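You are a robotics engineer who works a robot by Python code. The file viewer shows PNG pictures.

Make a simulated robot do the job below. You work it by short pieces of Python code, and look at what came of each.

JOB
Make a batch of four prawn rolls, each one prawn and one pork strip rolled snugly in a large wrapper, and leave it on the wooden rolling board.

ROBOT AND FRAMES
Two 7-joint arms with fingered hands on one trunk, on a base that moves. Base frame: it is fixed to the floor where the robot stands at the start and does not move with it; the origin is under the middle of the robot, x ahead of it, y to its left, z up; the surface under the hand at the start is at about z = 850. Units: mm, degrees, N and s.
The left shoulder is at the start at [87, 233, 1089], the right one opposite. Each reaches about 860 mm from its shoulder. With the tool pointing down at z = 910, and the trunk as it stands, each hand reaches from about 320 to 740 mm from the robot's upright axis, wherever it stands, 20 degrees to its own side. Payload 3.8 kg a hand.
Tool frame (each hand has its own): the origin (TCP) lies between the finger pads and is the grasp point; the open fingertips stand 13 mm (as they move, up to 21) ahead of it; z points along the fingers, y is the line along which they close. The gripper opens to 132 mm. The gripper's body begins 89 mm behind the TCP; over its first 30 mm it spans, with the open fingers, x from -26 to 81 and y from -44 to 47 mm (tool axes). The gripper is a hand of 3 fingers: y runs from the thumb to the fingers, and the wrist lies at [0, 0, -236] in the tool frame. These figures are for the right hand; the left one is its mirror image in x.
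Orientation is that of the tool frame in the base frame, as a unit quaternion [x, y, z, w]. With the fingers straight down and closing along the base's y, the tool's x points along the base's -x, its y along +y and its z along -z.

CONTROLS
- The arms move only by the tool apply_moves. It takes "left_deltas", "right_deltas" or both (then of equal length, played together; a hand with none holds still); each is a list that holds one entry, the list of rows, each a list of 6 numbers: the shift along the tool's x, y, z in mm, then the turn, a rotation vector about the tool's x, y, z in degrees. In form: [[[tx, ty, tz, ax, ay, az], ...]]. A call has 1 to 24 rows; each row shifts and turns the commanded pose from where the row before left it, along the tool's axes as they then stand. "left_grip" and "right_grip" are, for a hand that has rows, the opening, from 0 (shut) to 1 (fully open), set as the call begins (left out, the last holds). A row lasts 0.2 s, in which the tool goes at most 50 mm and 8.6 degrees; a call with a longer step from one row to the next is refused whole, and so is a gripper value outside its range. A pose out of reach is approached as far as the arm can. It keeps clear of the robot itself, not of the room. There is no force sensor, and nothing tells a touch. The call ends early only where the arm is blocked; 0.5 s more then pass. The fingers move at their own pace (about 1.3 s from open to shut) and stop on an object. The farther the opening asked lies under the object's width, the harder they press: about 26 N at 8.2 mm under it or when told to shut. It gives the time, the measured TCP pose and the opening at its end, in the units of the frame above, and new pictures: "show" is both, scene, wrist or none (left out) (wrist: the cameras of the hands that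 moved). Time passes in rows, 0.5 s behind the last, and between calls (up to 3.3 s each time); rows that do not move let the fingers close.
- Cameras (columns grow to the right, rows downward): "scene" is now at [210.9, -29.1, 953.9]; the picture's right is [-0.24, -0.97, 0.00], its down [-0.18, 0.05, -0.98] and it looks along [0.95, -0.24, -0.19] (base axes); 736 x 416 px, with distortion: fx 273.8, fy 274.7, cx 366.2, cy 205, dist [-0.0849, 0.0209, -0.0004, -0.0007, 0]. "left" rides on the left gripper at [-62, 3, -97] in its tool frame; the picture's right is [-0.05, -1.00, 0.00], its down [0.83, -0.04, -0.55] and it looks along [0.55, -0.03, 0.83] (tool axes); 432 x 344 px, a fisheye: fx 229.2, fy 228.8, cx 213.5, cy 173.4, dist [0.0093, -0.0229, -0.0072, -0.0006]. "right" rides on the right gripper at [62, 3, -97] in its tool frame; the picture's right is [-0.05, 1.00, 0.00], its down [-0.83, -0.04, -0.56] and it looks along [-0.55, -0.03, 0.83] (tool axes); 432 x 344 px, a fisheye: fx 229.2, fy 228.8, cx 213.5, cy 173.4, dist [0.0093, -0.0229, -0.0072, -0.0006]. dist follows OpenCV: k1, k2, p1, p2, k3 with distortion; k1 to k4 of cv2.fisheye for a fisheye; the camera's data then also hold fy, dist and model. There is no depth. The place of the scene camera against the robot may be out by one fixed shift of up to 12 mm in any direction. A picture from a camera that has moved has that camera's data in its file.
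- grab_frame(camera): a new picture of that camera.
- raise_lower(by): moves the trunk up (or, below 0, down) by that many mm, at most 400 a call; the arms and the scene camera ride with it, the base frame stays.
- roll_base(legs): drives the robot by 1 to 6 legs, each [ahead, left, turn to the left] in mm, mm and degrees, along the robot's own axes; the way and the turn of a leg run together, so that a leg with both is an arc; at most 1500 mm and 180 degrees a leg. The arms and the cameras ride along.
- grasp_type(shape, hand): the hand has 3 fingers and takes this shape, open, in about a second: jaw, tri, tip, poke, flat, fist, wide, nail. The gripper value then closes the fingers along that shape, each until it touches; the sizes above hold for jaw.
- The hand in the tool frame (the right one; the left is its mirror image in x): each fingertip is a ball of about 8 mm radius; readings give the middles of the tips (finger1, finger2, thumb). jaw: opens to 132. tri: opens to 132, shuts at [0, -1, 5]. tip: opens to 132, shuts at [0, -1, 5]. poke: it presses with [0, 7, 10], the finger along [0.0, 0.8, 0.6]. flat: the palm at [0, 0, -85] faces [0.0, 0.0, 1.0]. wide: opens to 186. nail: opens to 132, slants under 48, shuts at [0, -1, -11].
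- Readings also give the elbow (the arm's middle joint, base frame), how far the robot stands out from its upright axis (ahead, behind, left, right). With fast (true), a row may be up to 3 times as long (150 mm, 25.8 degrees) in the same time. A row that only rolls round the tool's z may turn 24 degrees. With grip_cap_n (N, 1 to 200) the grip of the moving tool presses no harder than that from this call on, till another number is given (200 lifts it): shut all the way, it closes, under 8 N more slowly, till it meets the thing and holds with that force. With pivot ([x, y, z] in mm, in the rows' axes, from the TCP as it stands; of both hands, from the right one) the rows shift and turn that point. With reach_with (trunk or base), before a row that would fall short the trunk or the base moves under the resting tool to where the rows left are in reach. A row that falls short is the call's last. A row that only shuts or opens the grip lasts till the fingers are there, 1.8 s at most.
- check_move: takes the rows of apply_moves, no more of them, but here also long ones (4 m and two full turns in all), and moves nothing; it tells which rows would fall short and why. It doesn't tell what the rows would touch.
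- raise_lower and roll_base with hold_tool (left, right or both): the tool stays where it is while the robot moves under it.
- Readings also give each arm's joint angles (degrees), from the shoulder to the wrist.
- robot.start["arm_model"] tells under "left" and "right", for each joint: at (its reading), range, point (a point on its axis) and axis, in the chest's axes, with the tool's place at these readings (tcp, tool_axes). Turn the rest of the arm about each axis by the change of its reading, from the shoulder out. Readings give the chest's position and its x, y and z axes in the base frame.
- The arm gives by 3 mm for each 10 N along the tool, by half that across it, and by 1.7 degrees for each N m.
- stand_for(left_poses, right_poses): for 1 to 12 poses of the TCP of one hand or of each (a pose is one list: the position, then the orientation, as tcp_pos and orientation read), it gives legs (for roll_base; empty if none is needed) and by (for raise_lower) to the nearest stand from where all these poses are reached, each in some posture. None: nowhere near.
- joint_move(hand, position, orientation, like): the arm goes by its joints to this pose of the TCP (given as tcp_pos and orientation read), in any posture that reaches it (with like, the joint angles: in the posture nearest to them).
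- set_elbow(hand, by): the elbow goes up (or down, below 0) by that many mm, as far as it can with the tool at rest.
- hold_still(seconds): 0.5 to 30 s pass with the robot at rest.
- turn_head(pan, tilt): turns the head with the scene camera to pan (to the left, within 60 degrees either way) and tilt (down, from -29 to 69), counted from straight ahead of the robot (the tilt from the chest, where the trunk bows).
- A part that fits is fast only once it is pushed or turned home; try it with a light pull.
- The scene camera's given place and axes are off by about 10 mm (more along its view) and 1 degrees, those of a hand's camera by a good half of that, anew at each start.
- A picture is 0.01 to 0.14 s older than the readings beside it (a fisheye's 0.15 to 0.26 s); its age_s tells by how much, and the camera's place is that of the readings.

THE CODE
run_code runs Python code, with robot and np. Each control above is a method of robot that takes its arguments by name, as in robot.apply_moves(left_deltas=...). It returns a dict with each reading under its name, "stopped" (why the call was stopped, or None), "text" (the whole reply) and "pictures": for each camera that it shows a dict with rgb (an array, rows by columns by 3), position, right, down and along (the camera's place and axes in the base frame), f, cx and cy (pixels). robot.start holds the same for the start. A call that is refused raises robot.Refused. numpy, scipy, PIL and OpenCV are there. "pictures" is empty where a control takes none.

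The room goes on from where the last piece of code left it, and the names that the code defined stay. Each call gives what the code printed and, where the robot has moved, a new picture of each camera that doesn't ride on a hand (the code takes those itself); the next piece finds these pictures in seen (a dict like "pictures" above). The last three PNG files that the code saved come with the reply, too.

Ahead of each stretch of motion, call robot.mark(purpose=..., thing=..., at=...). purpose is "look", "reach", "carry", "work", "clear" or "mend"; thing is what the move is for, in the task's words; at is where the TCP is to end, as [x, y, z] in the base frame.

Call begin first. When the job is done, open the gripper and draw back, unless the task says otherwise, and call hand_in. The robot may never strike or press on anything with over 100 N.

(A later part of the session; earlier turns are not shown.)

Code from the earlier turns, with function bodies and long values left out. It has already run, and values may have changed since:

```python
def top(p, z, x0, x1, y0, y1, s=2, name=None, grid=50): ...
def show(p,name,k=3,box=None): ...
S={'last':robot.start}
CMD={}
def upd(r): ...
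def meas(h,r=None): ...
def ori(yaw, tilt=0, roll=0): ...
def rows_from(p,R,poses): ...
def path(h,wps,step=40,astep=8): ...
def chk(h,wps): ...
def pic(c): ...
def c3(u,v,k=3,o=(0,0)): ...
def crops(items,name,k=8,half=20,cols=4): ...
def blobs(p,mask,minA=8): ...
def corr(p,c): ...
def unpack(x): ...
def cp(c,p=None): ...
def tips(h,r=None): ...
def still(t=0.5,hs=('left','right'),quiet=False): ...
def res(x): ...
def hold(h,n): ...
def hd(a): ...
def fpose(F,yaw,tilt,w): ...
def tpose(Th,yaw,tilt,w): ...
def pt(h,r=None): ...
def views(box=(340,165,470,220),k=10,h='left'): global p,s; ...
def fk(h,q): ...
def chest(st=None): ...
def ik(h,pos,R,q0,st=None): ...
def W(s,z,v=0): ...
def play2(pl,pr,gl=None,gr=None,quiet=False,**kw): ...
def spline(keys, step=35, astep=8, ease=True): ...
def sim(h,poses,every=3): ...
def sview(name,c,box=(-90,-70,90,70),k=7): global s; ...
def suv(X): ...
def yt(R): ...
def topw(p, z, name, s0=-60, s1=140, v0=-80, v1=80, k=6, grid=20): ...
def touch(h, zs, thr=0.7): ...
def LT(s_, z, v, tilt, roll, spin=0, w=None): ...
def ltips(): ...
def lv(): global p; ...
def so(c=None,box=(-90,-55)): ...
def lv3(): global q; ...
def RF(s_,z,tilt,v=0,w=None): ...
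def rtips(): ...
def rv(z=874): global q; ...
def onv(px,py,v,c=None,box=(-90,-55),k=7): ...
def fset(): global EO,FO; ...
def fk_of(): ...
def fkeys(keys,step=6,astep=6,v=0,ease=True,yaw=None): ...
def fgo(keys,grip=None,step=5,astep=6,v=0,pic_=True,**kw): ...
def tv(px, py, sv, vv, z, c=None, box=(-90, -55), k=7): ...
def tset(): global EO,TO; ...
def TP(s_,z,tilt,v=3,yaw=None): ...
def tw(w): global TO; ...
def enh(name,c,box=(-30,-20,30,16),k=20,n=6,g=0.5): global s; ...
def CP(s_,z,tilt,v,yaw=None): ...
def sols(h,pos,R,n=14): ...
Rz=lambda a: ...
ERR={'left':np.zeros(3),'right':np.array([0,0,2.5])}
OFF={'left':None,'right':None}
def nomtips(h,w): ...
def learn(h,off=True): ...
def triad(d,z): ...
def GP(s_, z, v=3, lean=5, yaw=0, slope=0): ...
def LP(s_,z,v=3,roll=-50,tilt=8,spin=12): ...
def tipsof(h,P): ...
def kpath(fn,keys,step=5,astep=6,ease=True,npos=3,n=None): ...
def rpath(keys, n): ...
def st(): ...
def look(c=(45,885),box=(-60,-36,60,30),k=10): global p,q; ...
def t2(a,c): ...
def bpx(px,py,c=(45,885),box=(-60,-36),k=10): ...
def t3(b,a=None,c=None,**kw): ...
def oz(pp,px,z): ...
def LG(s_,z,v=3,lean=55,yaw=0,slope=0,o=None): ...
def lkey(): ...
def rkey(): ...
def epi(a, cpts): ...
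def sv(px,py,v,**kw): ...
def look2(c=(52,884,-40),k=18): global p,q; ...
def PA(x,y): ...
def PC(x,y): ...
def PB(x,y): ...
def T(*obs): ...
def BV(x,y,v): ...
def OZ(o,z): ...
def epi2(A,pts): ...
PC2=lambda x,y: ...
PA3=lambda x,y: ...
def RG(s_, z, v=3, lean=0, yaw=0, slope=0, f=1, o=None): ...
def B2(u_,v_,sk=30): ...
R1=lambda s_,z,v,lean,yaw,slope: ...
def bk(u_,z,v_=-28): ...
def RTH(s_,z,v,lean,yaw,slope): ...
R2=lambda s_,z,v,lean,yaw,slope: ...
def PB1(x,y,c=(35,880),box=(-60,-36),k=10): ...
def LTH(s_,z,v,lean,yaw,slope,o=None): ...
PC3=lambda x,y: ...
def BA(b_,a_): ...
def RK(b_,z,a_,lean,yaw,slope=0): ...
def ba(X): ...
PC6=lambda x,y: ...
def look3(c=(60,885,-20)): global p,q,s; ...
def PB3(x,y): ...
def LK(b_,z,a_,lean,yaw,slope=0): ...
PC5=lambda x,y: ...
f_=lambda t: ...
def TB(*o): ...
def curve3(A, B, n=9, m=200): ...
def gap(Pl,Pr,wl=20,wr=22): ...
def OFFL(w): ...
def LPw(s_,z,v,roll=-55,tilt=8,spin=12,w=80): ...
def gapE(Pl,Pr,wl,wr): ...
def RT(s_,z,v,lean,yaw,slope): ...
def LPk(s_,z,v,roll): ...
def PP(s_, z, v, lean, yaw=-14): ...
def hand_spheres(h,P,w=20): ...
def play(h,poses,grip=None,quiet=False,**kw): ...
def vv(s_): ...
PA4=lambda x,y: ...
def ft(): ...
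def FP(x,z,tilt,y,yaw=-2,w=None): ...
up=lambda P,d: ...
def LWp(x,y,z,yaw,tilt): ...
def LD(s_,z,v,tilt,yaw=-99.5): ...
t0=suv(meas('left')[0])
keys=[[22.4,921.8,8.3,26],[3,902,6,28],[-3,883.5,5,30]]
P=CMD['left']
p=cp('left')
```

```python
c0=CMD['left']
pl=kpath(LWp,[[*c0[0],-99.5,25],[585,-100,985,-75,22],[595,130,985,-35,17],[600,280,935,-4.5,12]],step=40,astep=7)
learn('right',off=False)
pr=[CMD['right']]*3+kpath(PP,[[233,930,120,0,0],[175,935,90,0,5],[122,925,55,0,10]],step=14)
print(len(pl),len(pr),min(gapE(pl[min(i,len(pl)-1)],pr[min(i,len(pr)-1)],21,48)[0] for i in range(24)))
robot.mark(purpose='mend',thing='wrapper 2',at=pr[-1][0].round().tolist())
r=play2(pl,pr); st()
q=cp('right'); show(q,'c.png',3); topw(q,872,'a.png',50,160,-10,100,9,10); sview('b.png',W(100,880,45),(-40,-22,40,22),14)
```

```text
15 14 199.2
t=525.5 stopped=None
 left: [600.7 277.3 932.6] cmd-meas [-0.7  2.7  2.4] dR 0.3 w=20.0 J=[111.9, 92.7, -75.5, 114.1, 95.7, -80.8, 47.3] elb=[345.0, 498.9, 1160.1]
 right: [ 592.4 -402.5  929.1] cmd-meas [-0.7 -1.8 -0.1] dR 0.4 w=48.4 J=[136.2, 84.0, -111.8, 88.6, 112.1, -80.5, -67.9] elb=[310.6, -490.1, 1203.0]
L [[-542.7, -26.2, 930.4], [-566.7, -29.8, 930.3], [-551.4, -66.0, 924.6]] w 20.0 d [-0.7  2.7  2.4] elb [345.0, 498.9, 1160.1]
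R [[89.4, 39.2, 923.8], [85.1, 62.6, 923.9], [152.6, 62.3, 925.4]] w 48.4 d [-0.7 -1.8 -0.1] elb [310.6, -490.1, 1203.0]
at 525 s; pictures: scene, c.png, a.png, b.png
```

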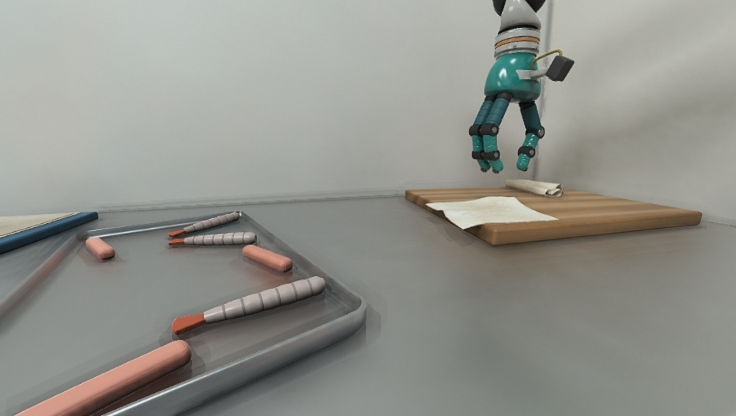

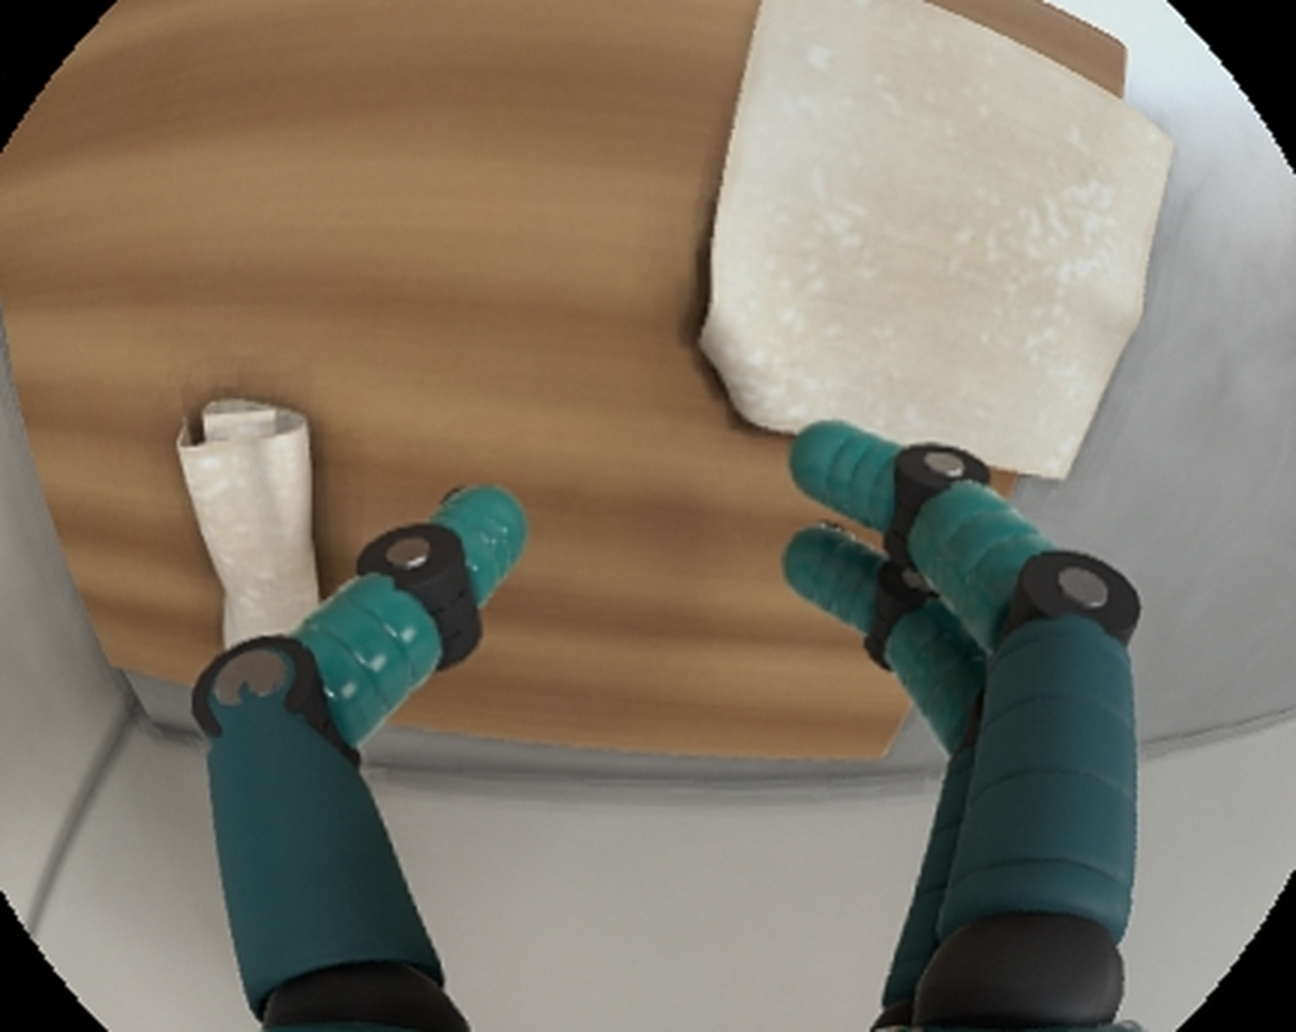

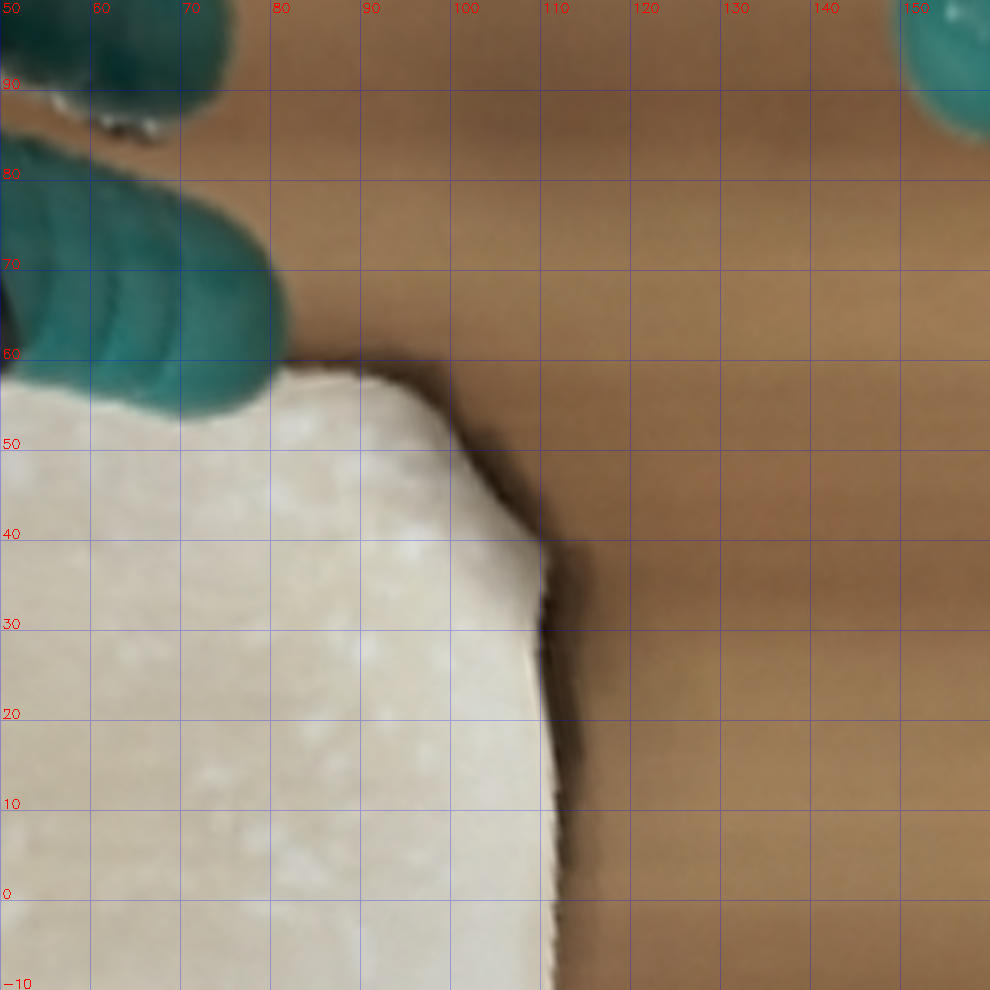

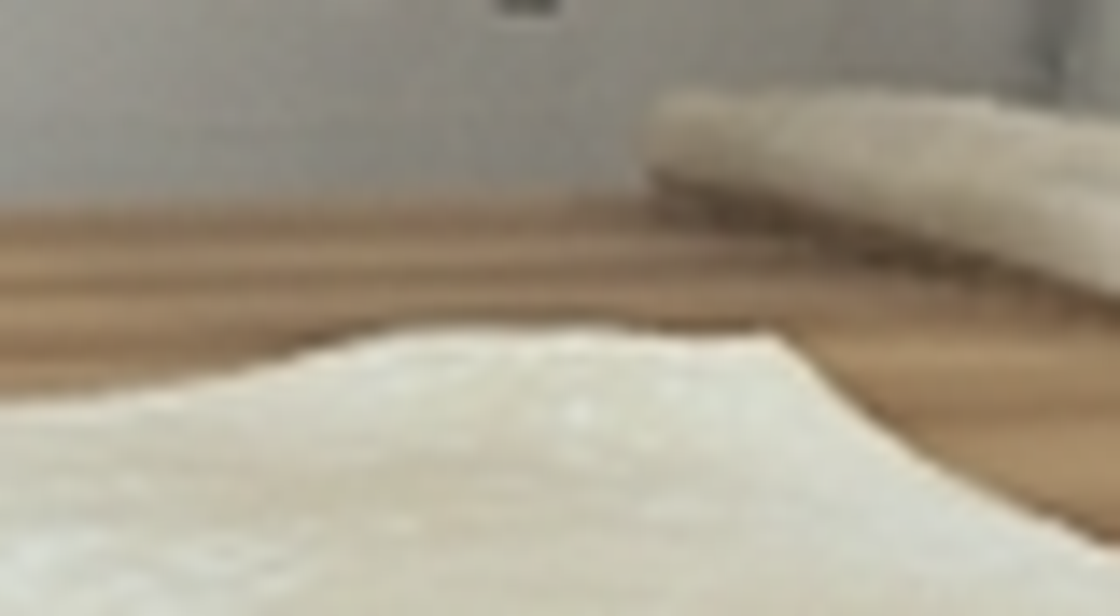

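```python
r=upd(robot.grasp_type(shape='nail',hand='right'))
c0=CMD['right']
pr=kpath(LWp,[[*c0[0],90.5,0],[560,-230,965,105,0],[525,-70,955,122,0],[521,-52,935,125,0]],step=36,astep=7)
print(len(pr)); sim('right',pr,every=4)
robot.mark(purpose='reach',thing='pork strip',at=[521,-52,856])
r=play('right',pr,grip=22/132); st(); print(S['last']['right_fingertips'])
q=cp('right'); show(q,'c.png',3); top(q,859,380,700,-130,150,3.4,'a.png',20)
```

```text
12
0 [ 589. -388.  934.] [ 137.   84. -111.   91.  112.  -81.  -67.] 0.0 [ 310. -489. 1208.]
4 [ 566. -258.  964.] [ 143.   75. -107.  102.  115.  -81.  -57.] 0.0 [ 340. -451. 1235.]
8 [ 537. -125.  962.] [ 144.   59. -103.  106.  118.  -77.  -51.] 0.0 [ 387. -378. 1252.]
11 [521. -52. 935.] [ 143.   48. -101.  104.  116.  -73.  -51.] 0.0 [ 416. -322. 1246.]
t=529.2 stopped=None
 right: [525.4 -49.5 937.1] cmd-meas [-4.4 -2.5 -2.1] dR 0.2 w=21.6 J=[143.5, 47.9, -100.9, 103.0, 117.5, -73.5, -52.1] elb=[416.1, -315.3, 1244.2]
L [[-542.3, -26.5, 930.6], [-566.3, -30.0, 930.6], [-551.1, -66.3, 924.9]] w 20.0 d [-0.4  3.   2.1] elb [345.3, 499.6, 1158.6]
R [[-221.7, -89.7, 948.1], [-239.3, -72.6, 947.9], [-203.8, -54.2, 948.3]] w 21.6 d [-4.4 -2.5 -2.1] elb [416.1, -315.3, 1244.2]
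[[12.8, 17.8, -10.9], [-11.7, 18.4, -10.8], [0.0, -19.8, -11.2]]
at 529 s; pictures: scene, c.png, a.png
```

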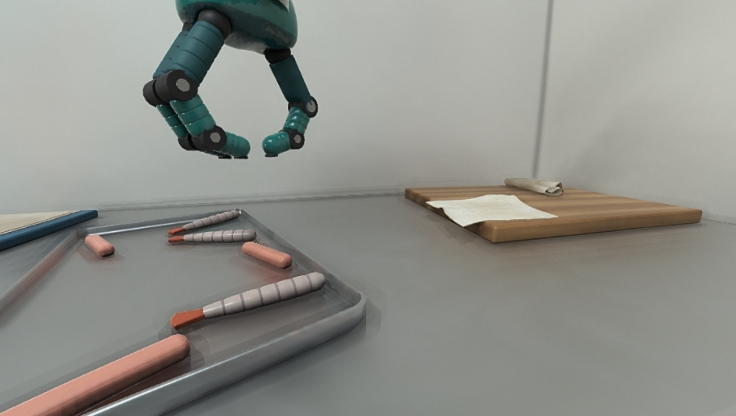

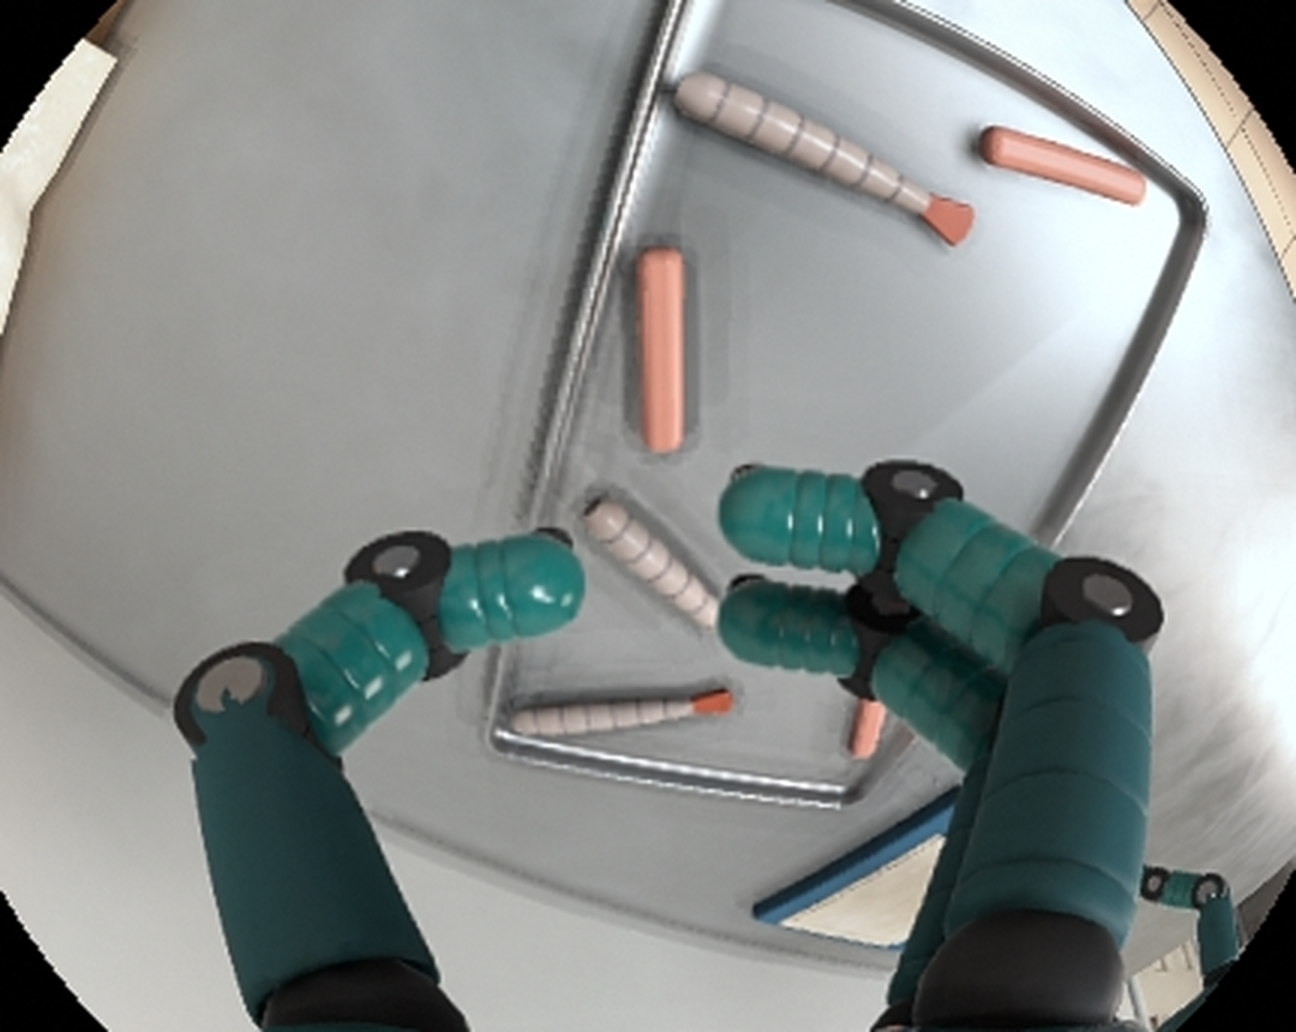

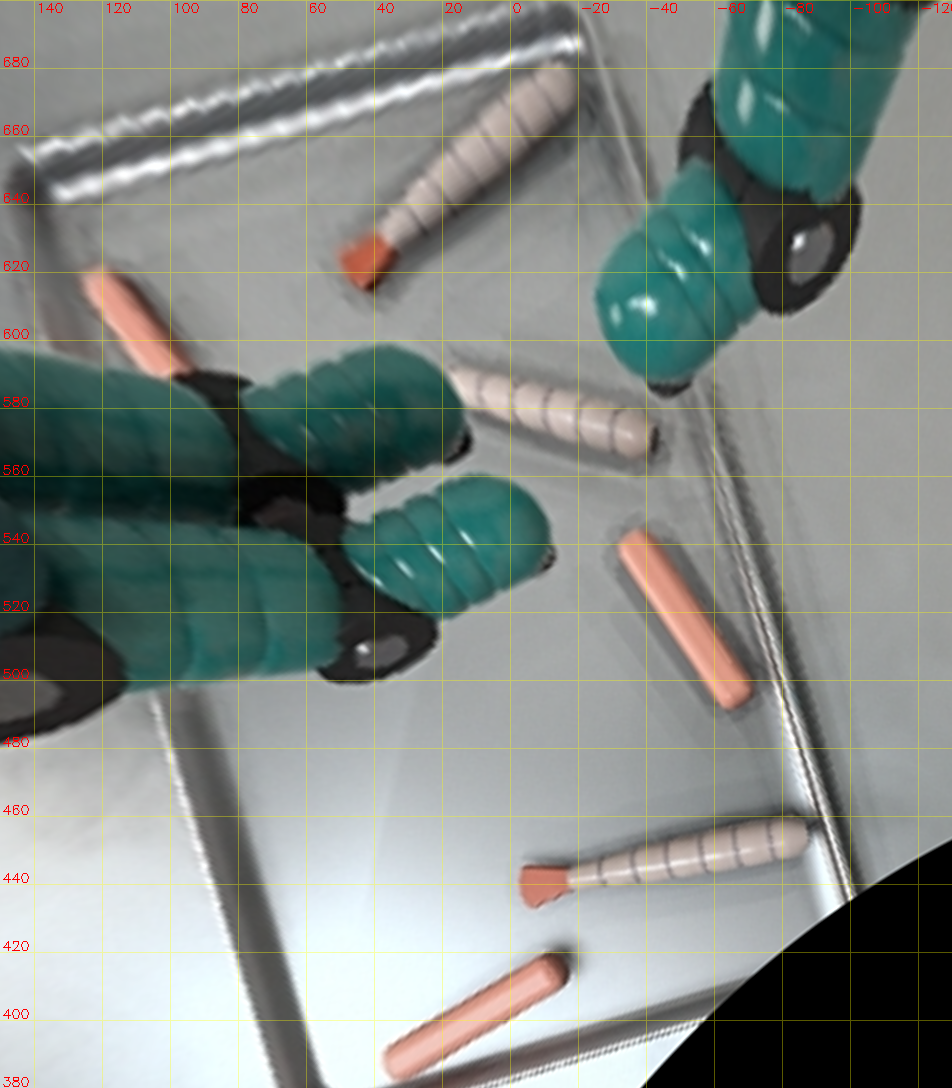

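```python
r=upd(robot.grasp_type(shape='tip',hand='right')); learn('right',off=False)
def TP(x,y,z,yaw,tilt=0):
    R=ori(yaw,tilt); return (np.array([x,y,z],float)+ERR['right']-R.apply([0,-0.5,4.5]),R)
q0=q
pr=path('right',[TP(514,-38,905,123)],8)
r=play('right',pr+[pr[-1]]*1,grip=40/132); learn('right'); print(OFF['right'],ERR['right'])
q=cp('right'); top(q,860,470,590,-110,20,7,'a.png',10); top(q,867,470,590,-110,20,7,'c.png',10); sview('b.png',[520,-55,860],(-70,-40,70,40),8)
```

```text
t=531.6 stopped=None
 right: [510.8 -36.6 911.8] cmd-meas [-1.  -2.4 -3.3] dR 0.1 w=55.1 J=[143.0, 45.5, -102.6, 105.8, 115.7, -69.4, -46.4] elb=[420.5, -305.4, 1240.6]
[[ 12.   32.6   5.9]
 [-12.   30.6   6. ]
 [  0.1 -41.3   5.4]] [-1.  -2.4 -3.3]
at 532 s; pictures: scene, a.png, c.png, b.png
```

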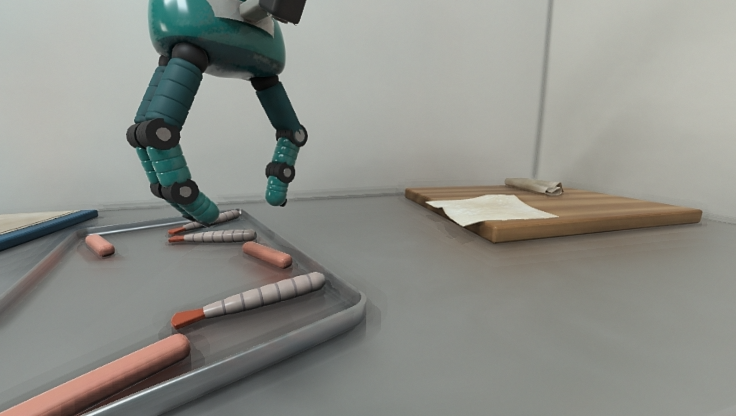

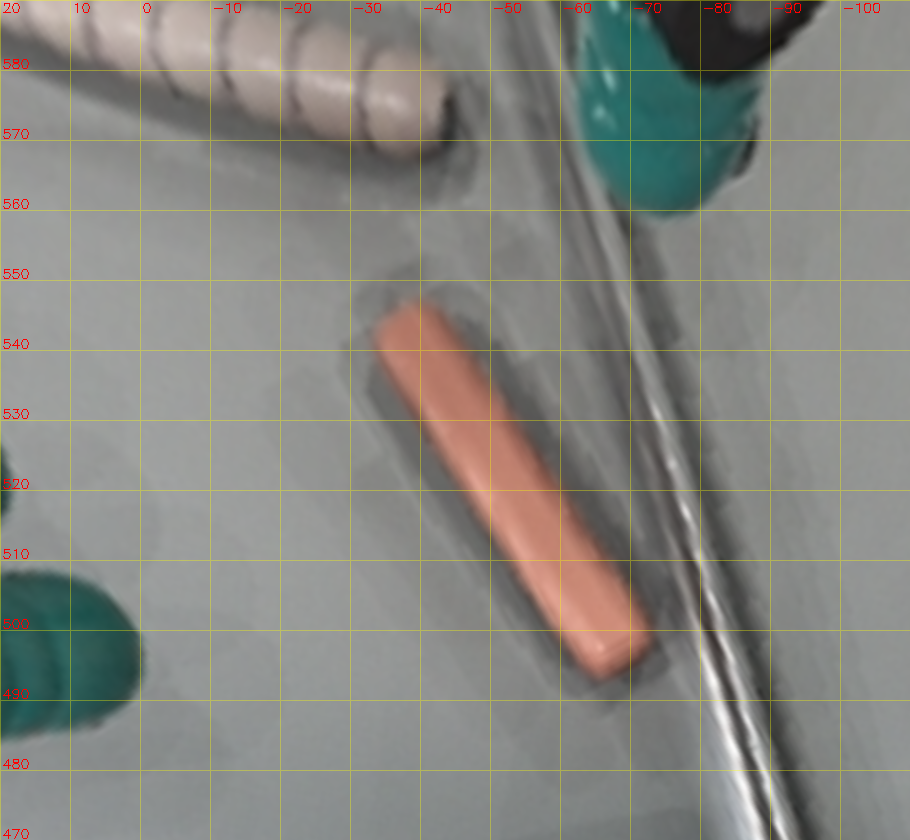

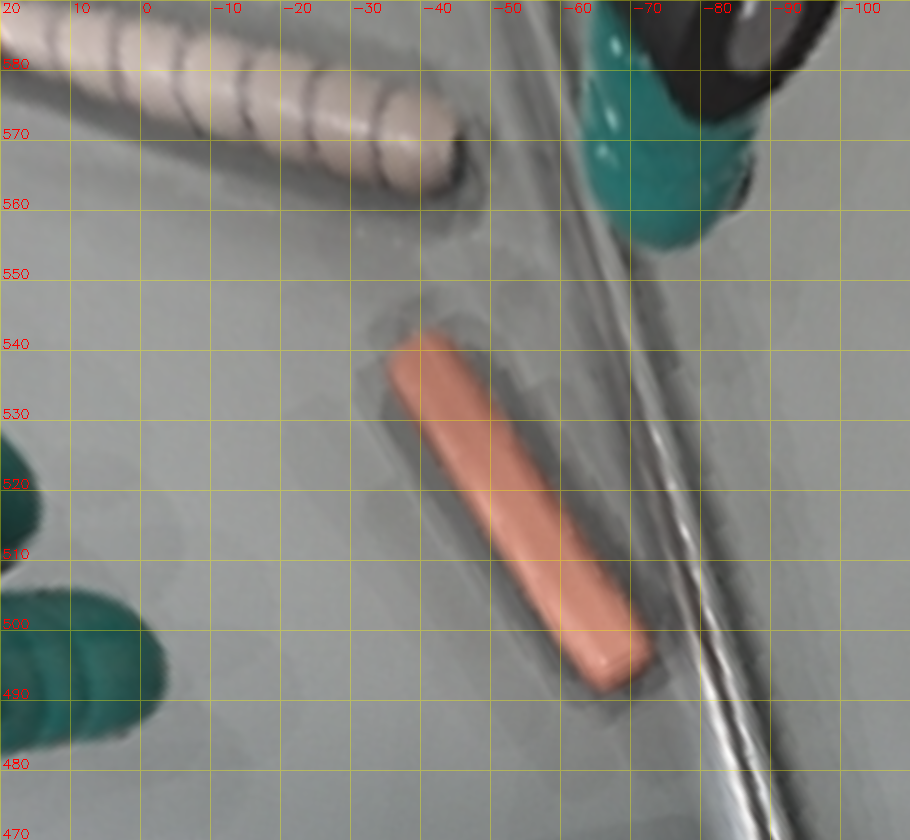

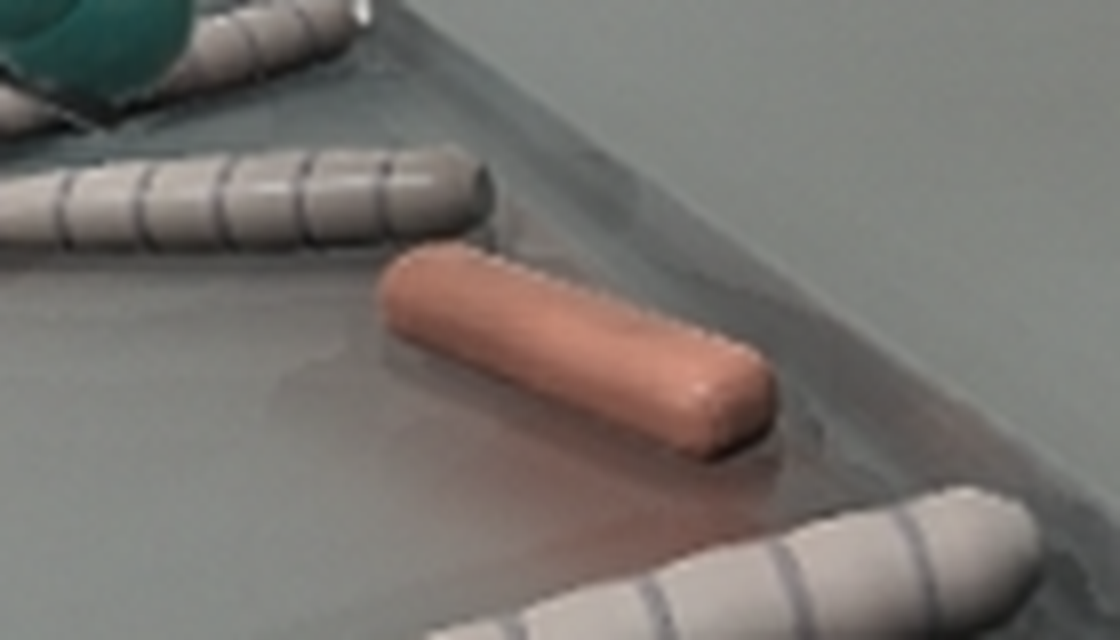

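```python
q=cp('right'); s=cp('scene'); p=cp('left')
show(q,'a.png',3); show(s,'b.png',2); top(q,860,430,620,-140,60,5,'c.png',20)
st(); print(S['last']['text'])
```

```text
L [[-542.3, -26.4, 930.5], [-566.3, -29.9, 930.5], [-551.2, -66.2, 924.8]] w 20.0 d [-0.5  3.   2.2] elb [344.5, 496.0, 1156.3]
R [[-244.1, -115.5, 905.9], [-258.9, -96.5, 905.8], [-197.8, -56.7, 906.4]] w 55.1 d [-1.  -2.4 -3.3] elb [420.5, -305.4, 1240.6]
time_s: 531.6
left_tcp_pos: [600.5, 277.0, 932.8]
left_orientation: [0.732, 0.674, 0.07, 0.077]
left_grip_width: 20.0
left_shape: tip
left_fingertips: [[-11.8, 19.7, 6.5], [12.4, 18.2, 6.2], [0.3, -19.6, 4.0]]
left_joint angles: [112.4, 92.9, -75.2, 114.2, 95.9, -81.3, 47.3]
left_elbow: [344.5, 496.0, 1156.3]
right_tcp_pos: [510.8, -36.6, 911.8]
right_orientation: [-0.285, 0.958, 0.0, 0.0]
right_grip_width: 55.1
right_shape: tip
right_fingertips: [[12.0, 32.6, 5.9], [-12.0, 30.6, 6.0], [0.1, -41.3, 5.4]]
right_joint angles: [143.0, 45.5, -102.6, 105.8, 115.7, -69.4, -46.4]
right_elbow: [420.5, -305.4, 1240.6]
right joints allow a turn about the tool's z of: [240.0, -130.0]
trunk travel left (down, up): [-376.0, 105.0]
robot x, y, heading: [70.4, 2.6, -3.7]
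stands out: [557.0, 280.0, 586.0, 348.0]
chest position: [113.2, -0.7, 1074.3]
chest axes: [[0.8905, -0.0611, -0.4508], [0.0684, 0.9977, 0.0], [0.4498, -0.0309, 0.8926]]
head pan, tilt: [-17.9, 12.0]
at 532 s; pictures: a.png, b.png, c.png
```

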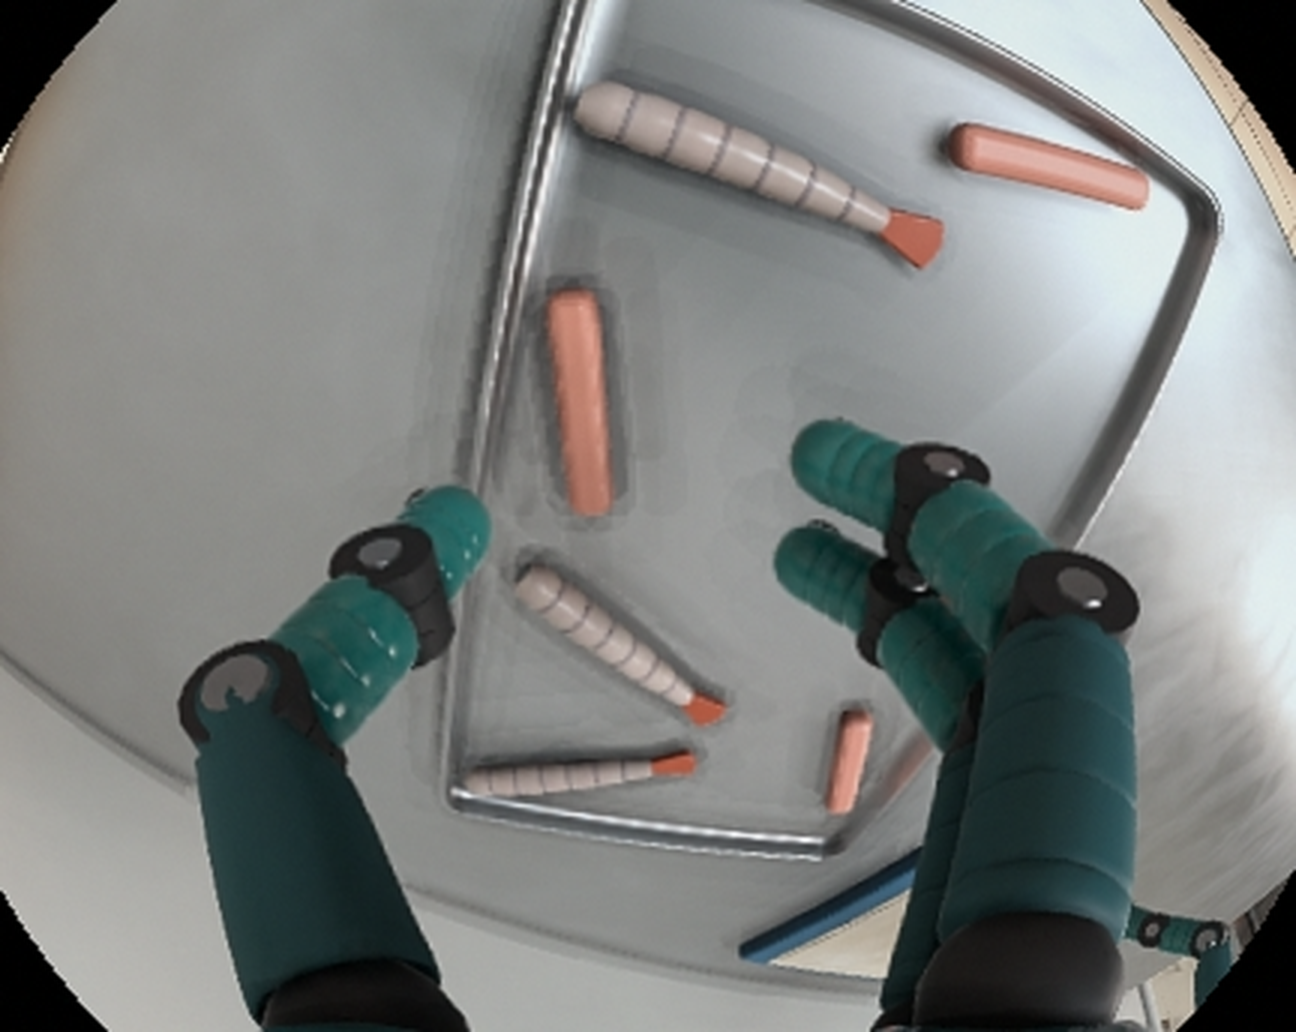

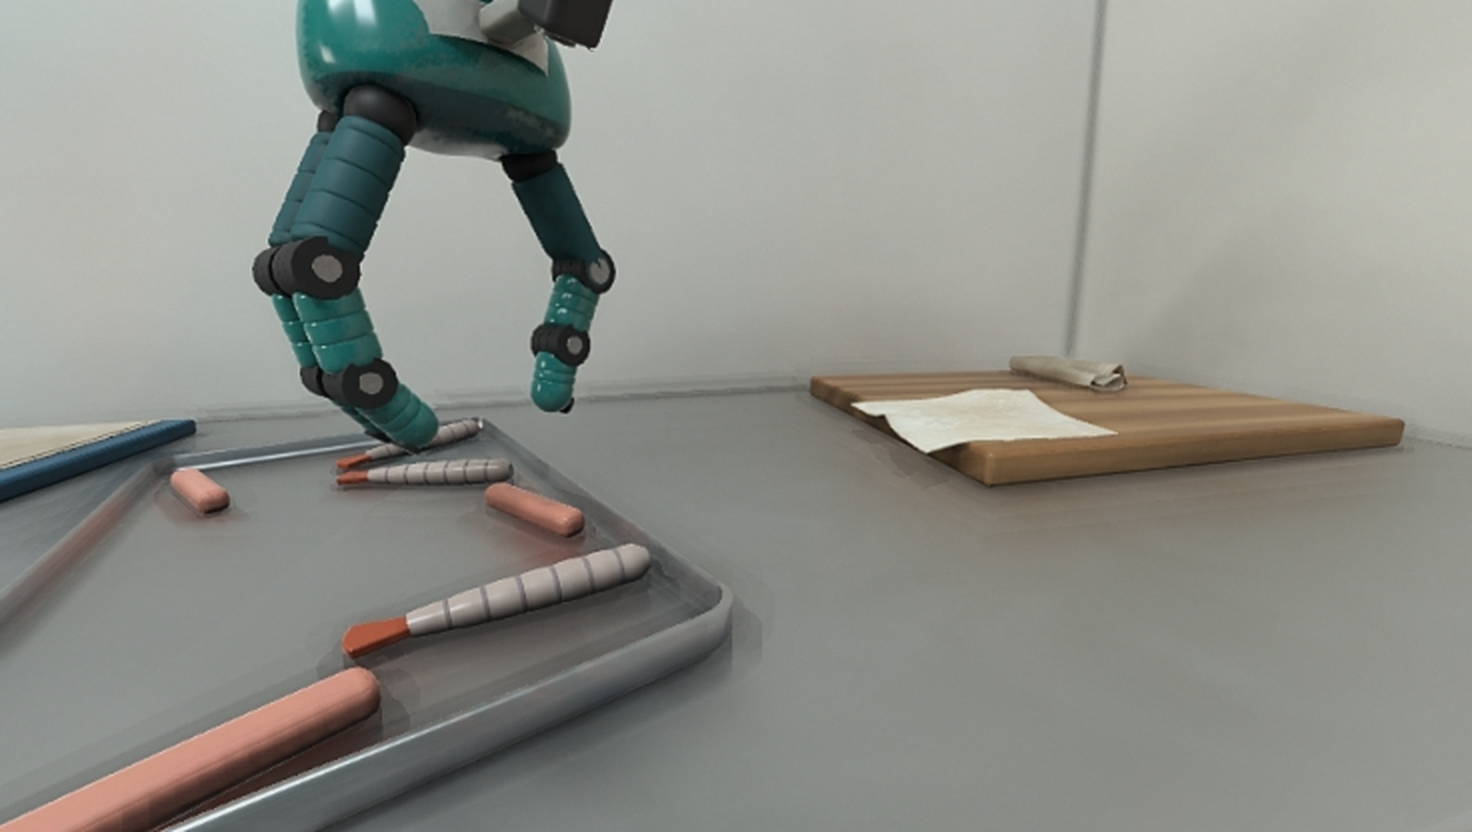

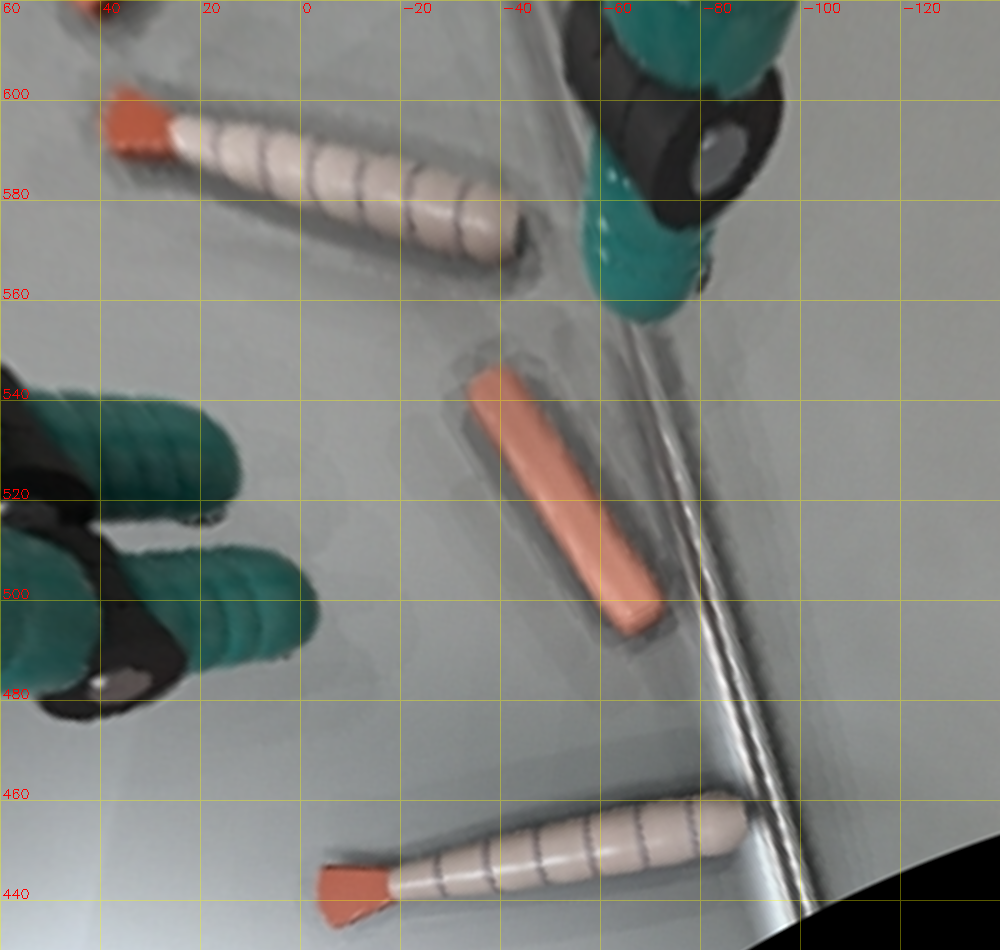

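```python
a33=np.radians(33); ax=np.array([np.cos(a33),np.sin(a33)]); dd=np.array([-np.sin(a33),np.cos(a33)])
G=np.array([520,-52.5])+7*ax; M=G+13*dd
robot.mark(purpose="reach",thing="pork strip",at=[float(M[0]),float(M[1]),869.0])
play('right',kpath(lambda x,y,z:TP(x,y,z,123),[list(meas('right')[0]-[0,0,4.5]),[M[0],M[1],880]],step=10),grip=36/132)
learn('right'); print(tips('right').round(1),ERR['right'],OFF['right'],G,M)
q=cp('right'); show(q,'a.png',4,(90,40,330,260)); top(q,860,460,600,-110,30,7,'c.png',10); sview('b.png',[G[0],G[1],865],(-70,-50,70,30),9)
```

```text
t=533.1 stopped=None
 right: [519.7 -38.5 885.1] cmd-meas [-2.2 -1.2 -3.9] dR 0.3 w=35.3 J=[139.9, 44.2, -103.7, 104.7, 112.8, -67.4, -45.8] elb=[429.5, -302.7, 1221.8]
[[496.  -23.8 880. ]
 [515.8 -10.1 881. ]
 [533.  -60.3 881.2]] [-2.2 -1.2 -3.9] [[ 12.   25.2   5.1]
 [-12.1  26.    4.2]
 [  0.6 -25.6   3.9]] [525.9 -48.7] [518.8 -37.8]
at 533 s; pictures: scene, a.png, c.png, b.png
```

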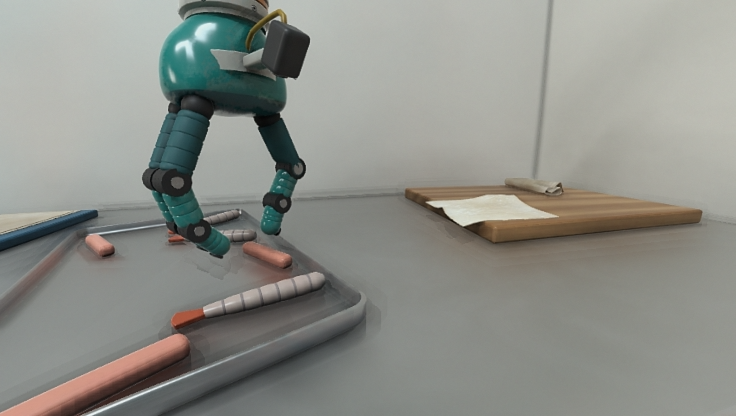

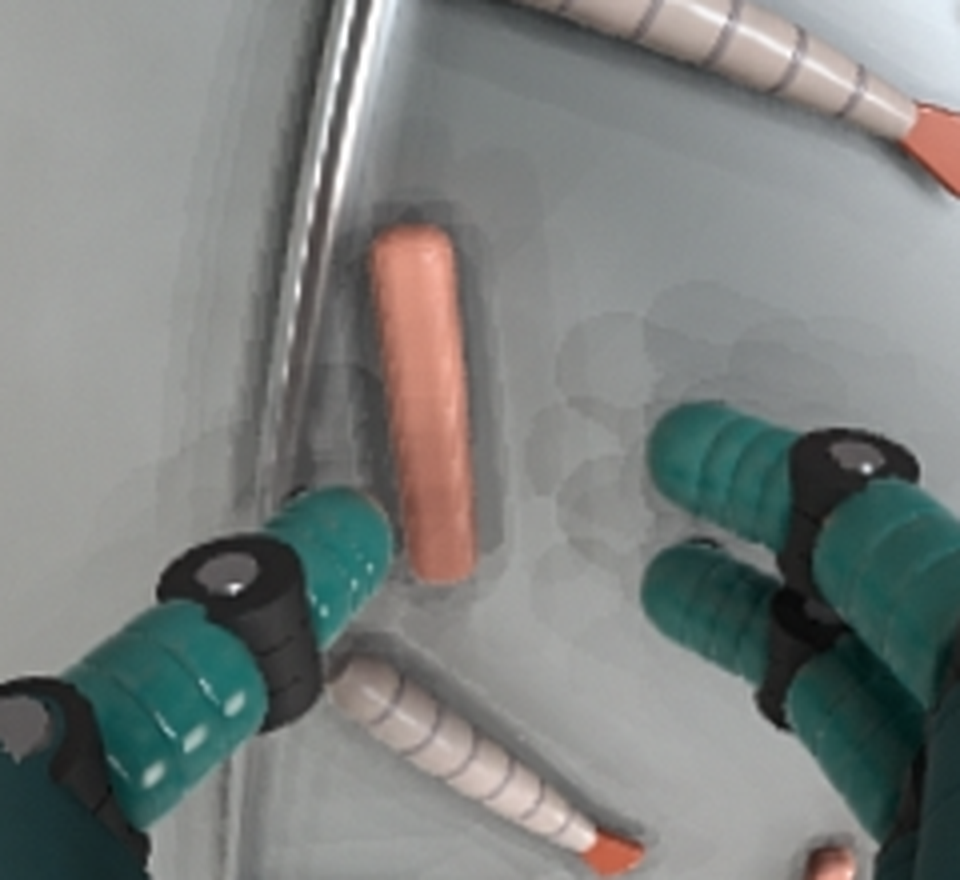

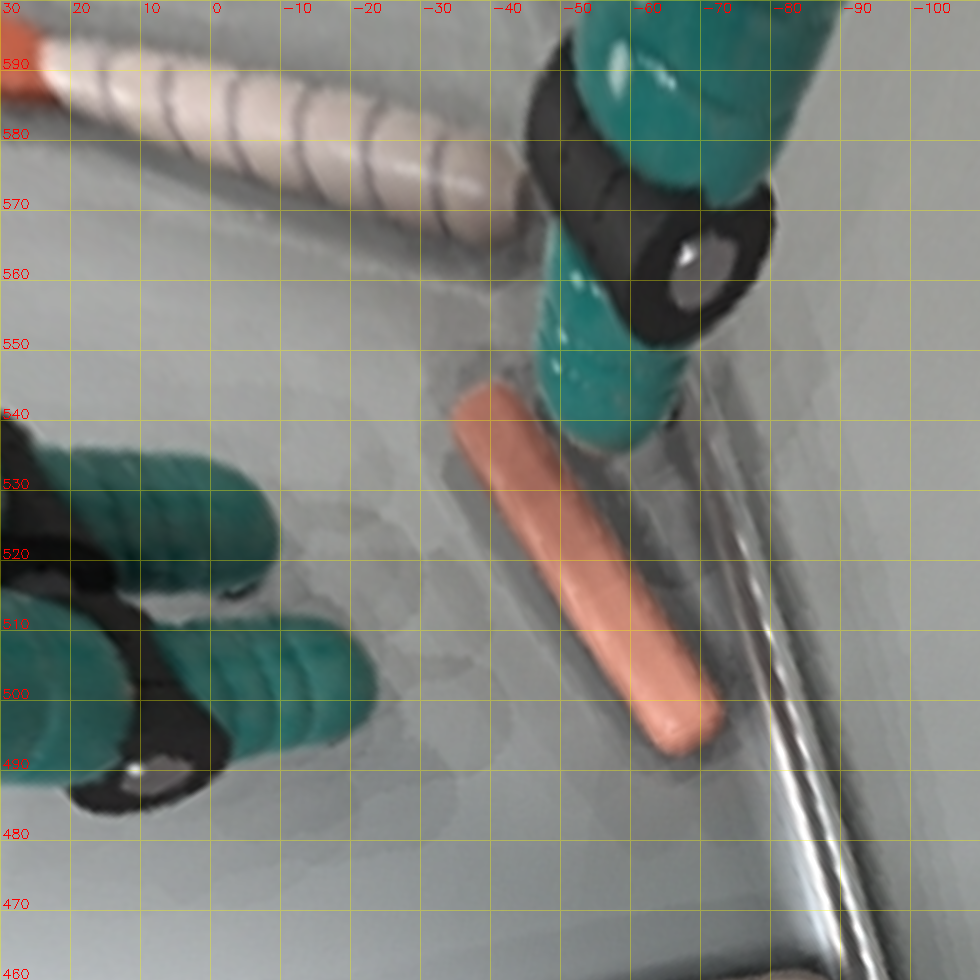

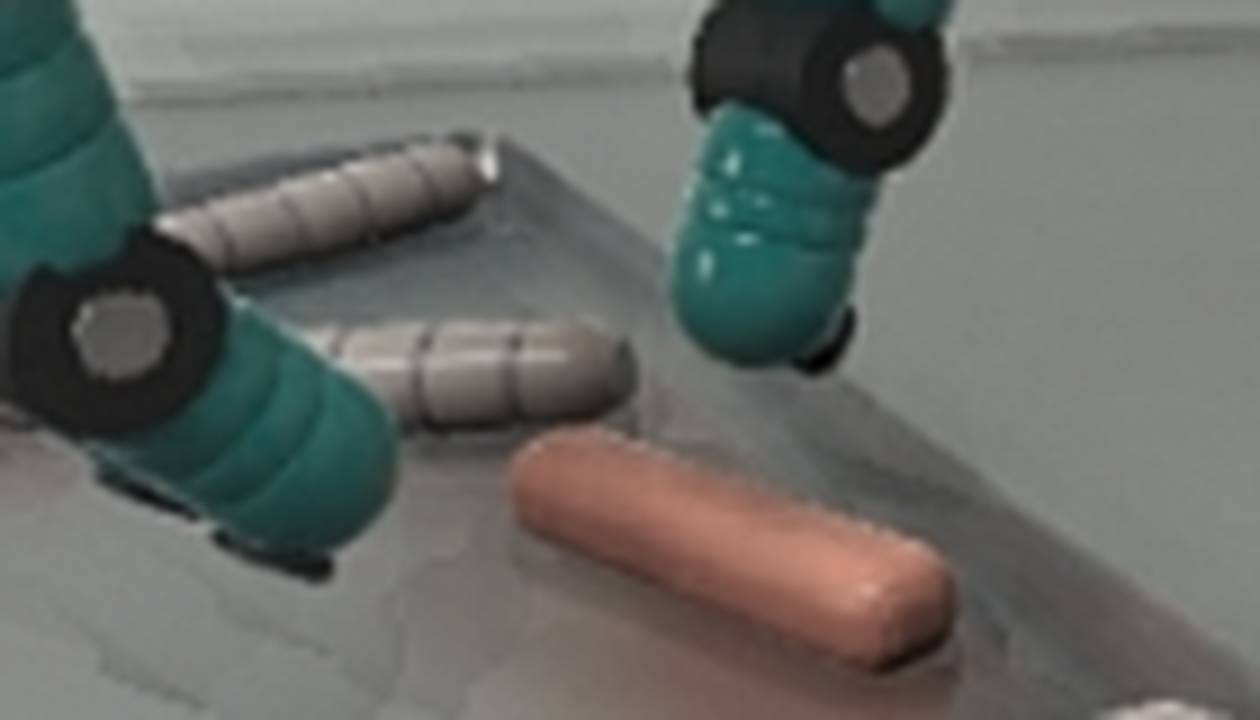

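```python
play('right',kpath(lambda x,y,z:TP(x,y,z,123),[[519.3,-38.2,880.6],[519.0,-38.3,864.4]],step=6),quiet=True)
print(tips('right').round(1),(CMD['right'][0]-meas('right')[0]).round(1))
sview('a.png',[G[0],G[1],865],(-70,-50,70,30),9)
d=CMD['right'][0]-meas('right')[0]-ERR['right']
if d[2]>-1.5:
    play('right',[CMD['right']]*2,grip=0,grip_cap_n=4.5)
    play('right',[CMD['right']]*1,quiet=True)
    print(tips('right').round(1),S['last']['right_grip_width'])
q=cp('right'); show(q,'c.png',4,(90,40,330,260)); sview('b.png',[G[0],G[1],865],(-70,-50,70,30),9)
```

```text
[[494.2 -22.9 863.6]
 [514.4 -10.  863.9]
 [532.4 -60.9 864.5]] [-1.3 -1.5 -3.7]
t=535.3 stopped=None
 right: [517.7 -38.2 868.1] cmd-meas [-1.1 -0.9 -3.1] dR 0.3 w=14.8 J=[138.2, 43.2, -105.0, 105.2, 110.9, -65.2, -44.8] elb=[432.8, -299.9, 1217.9]
[[501.7 -34.9 863.6]
 [522.9 -23.8 863.4]
 [525.1 -50.8 863.8]] 9.6
at 536 s; pictures: scene, a.png, c.png, b.png
```

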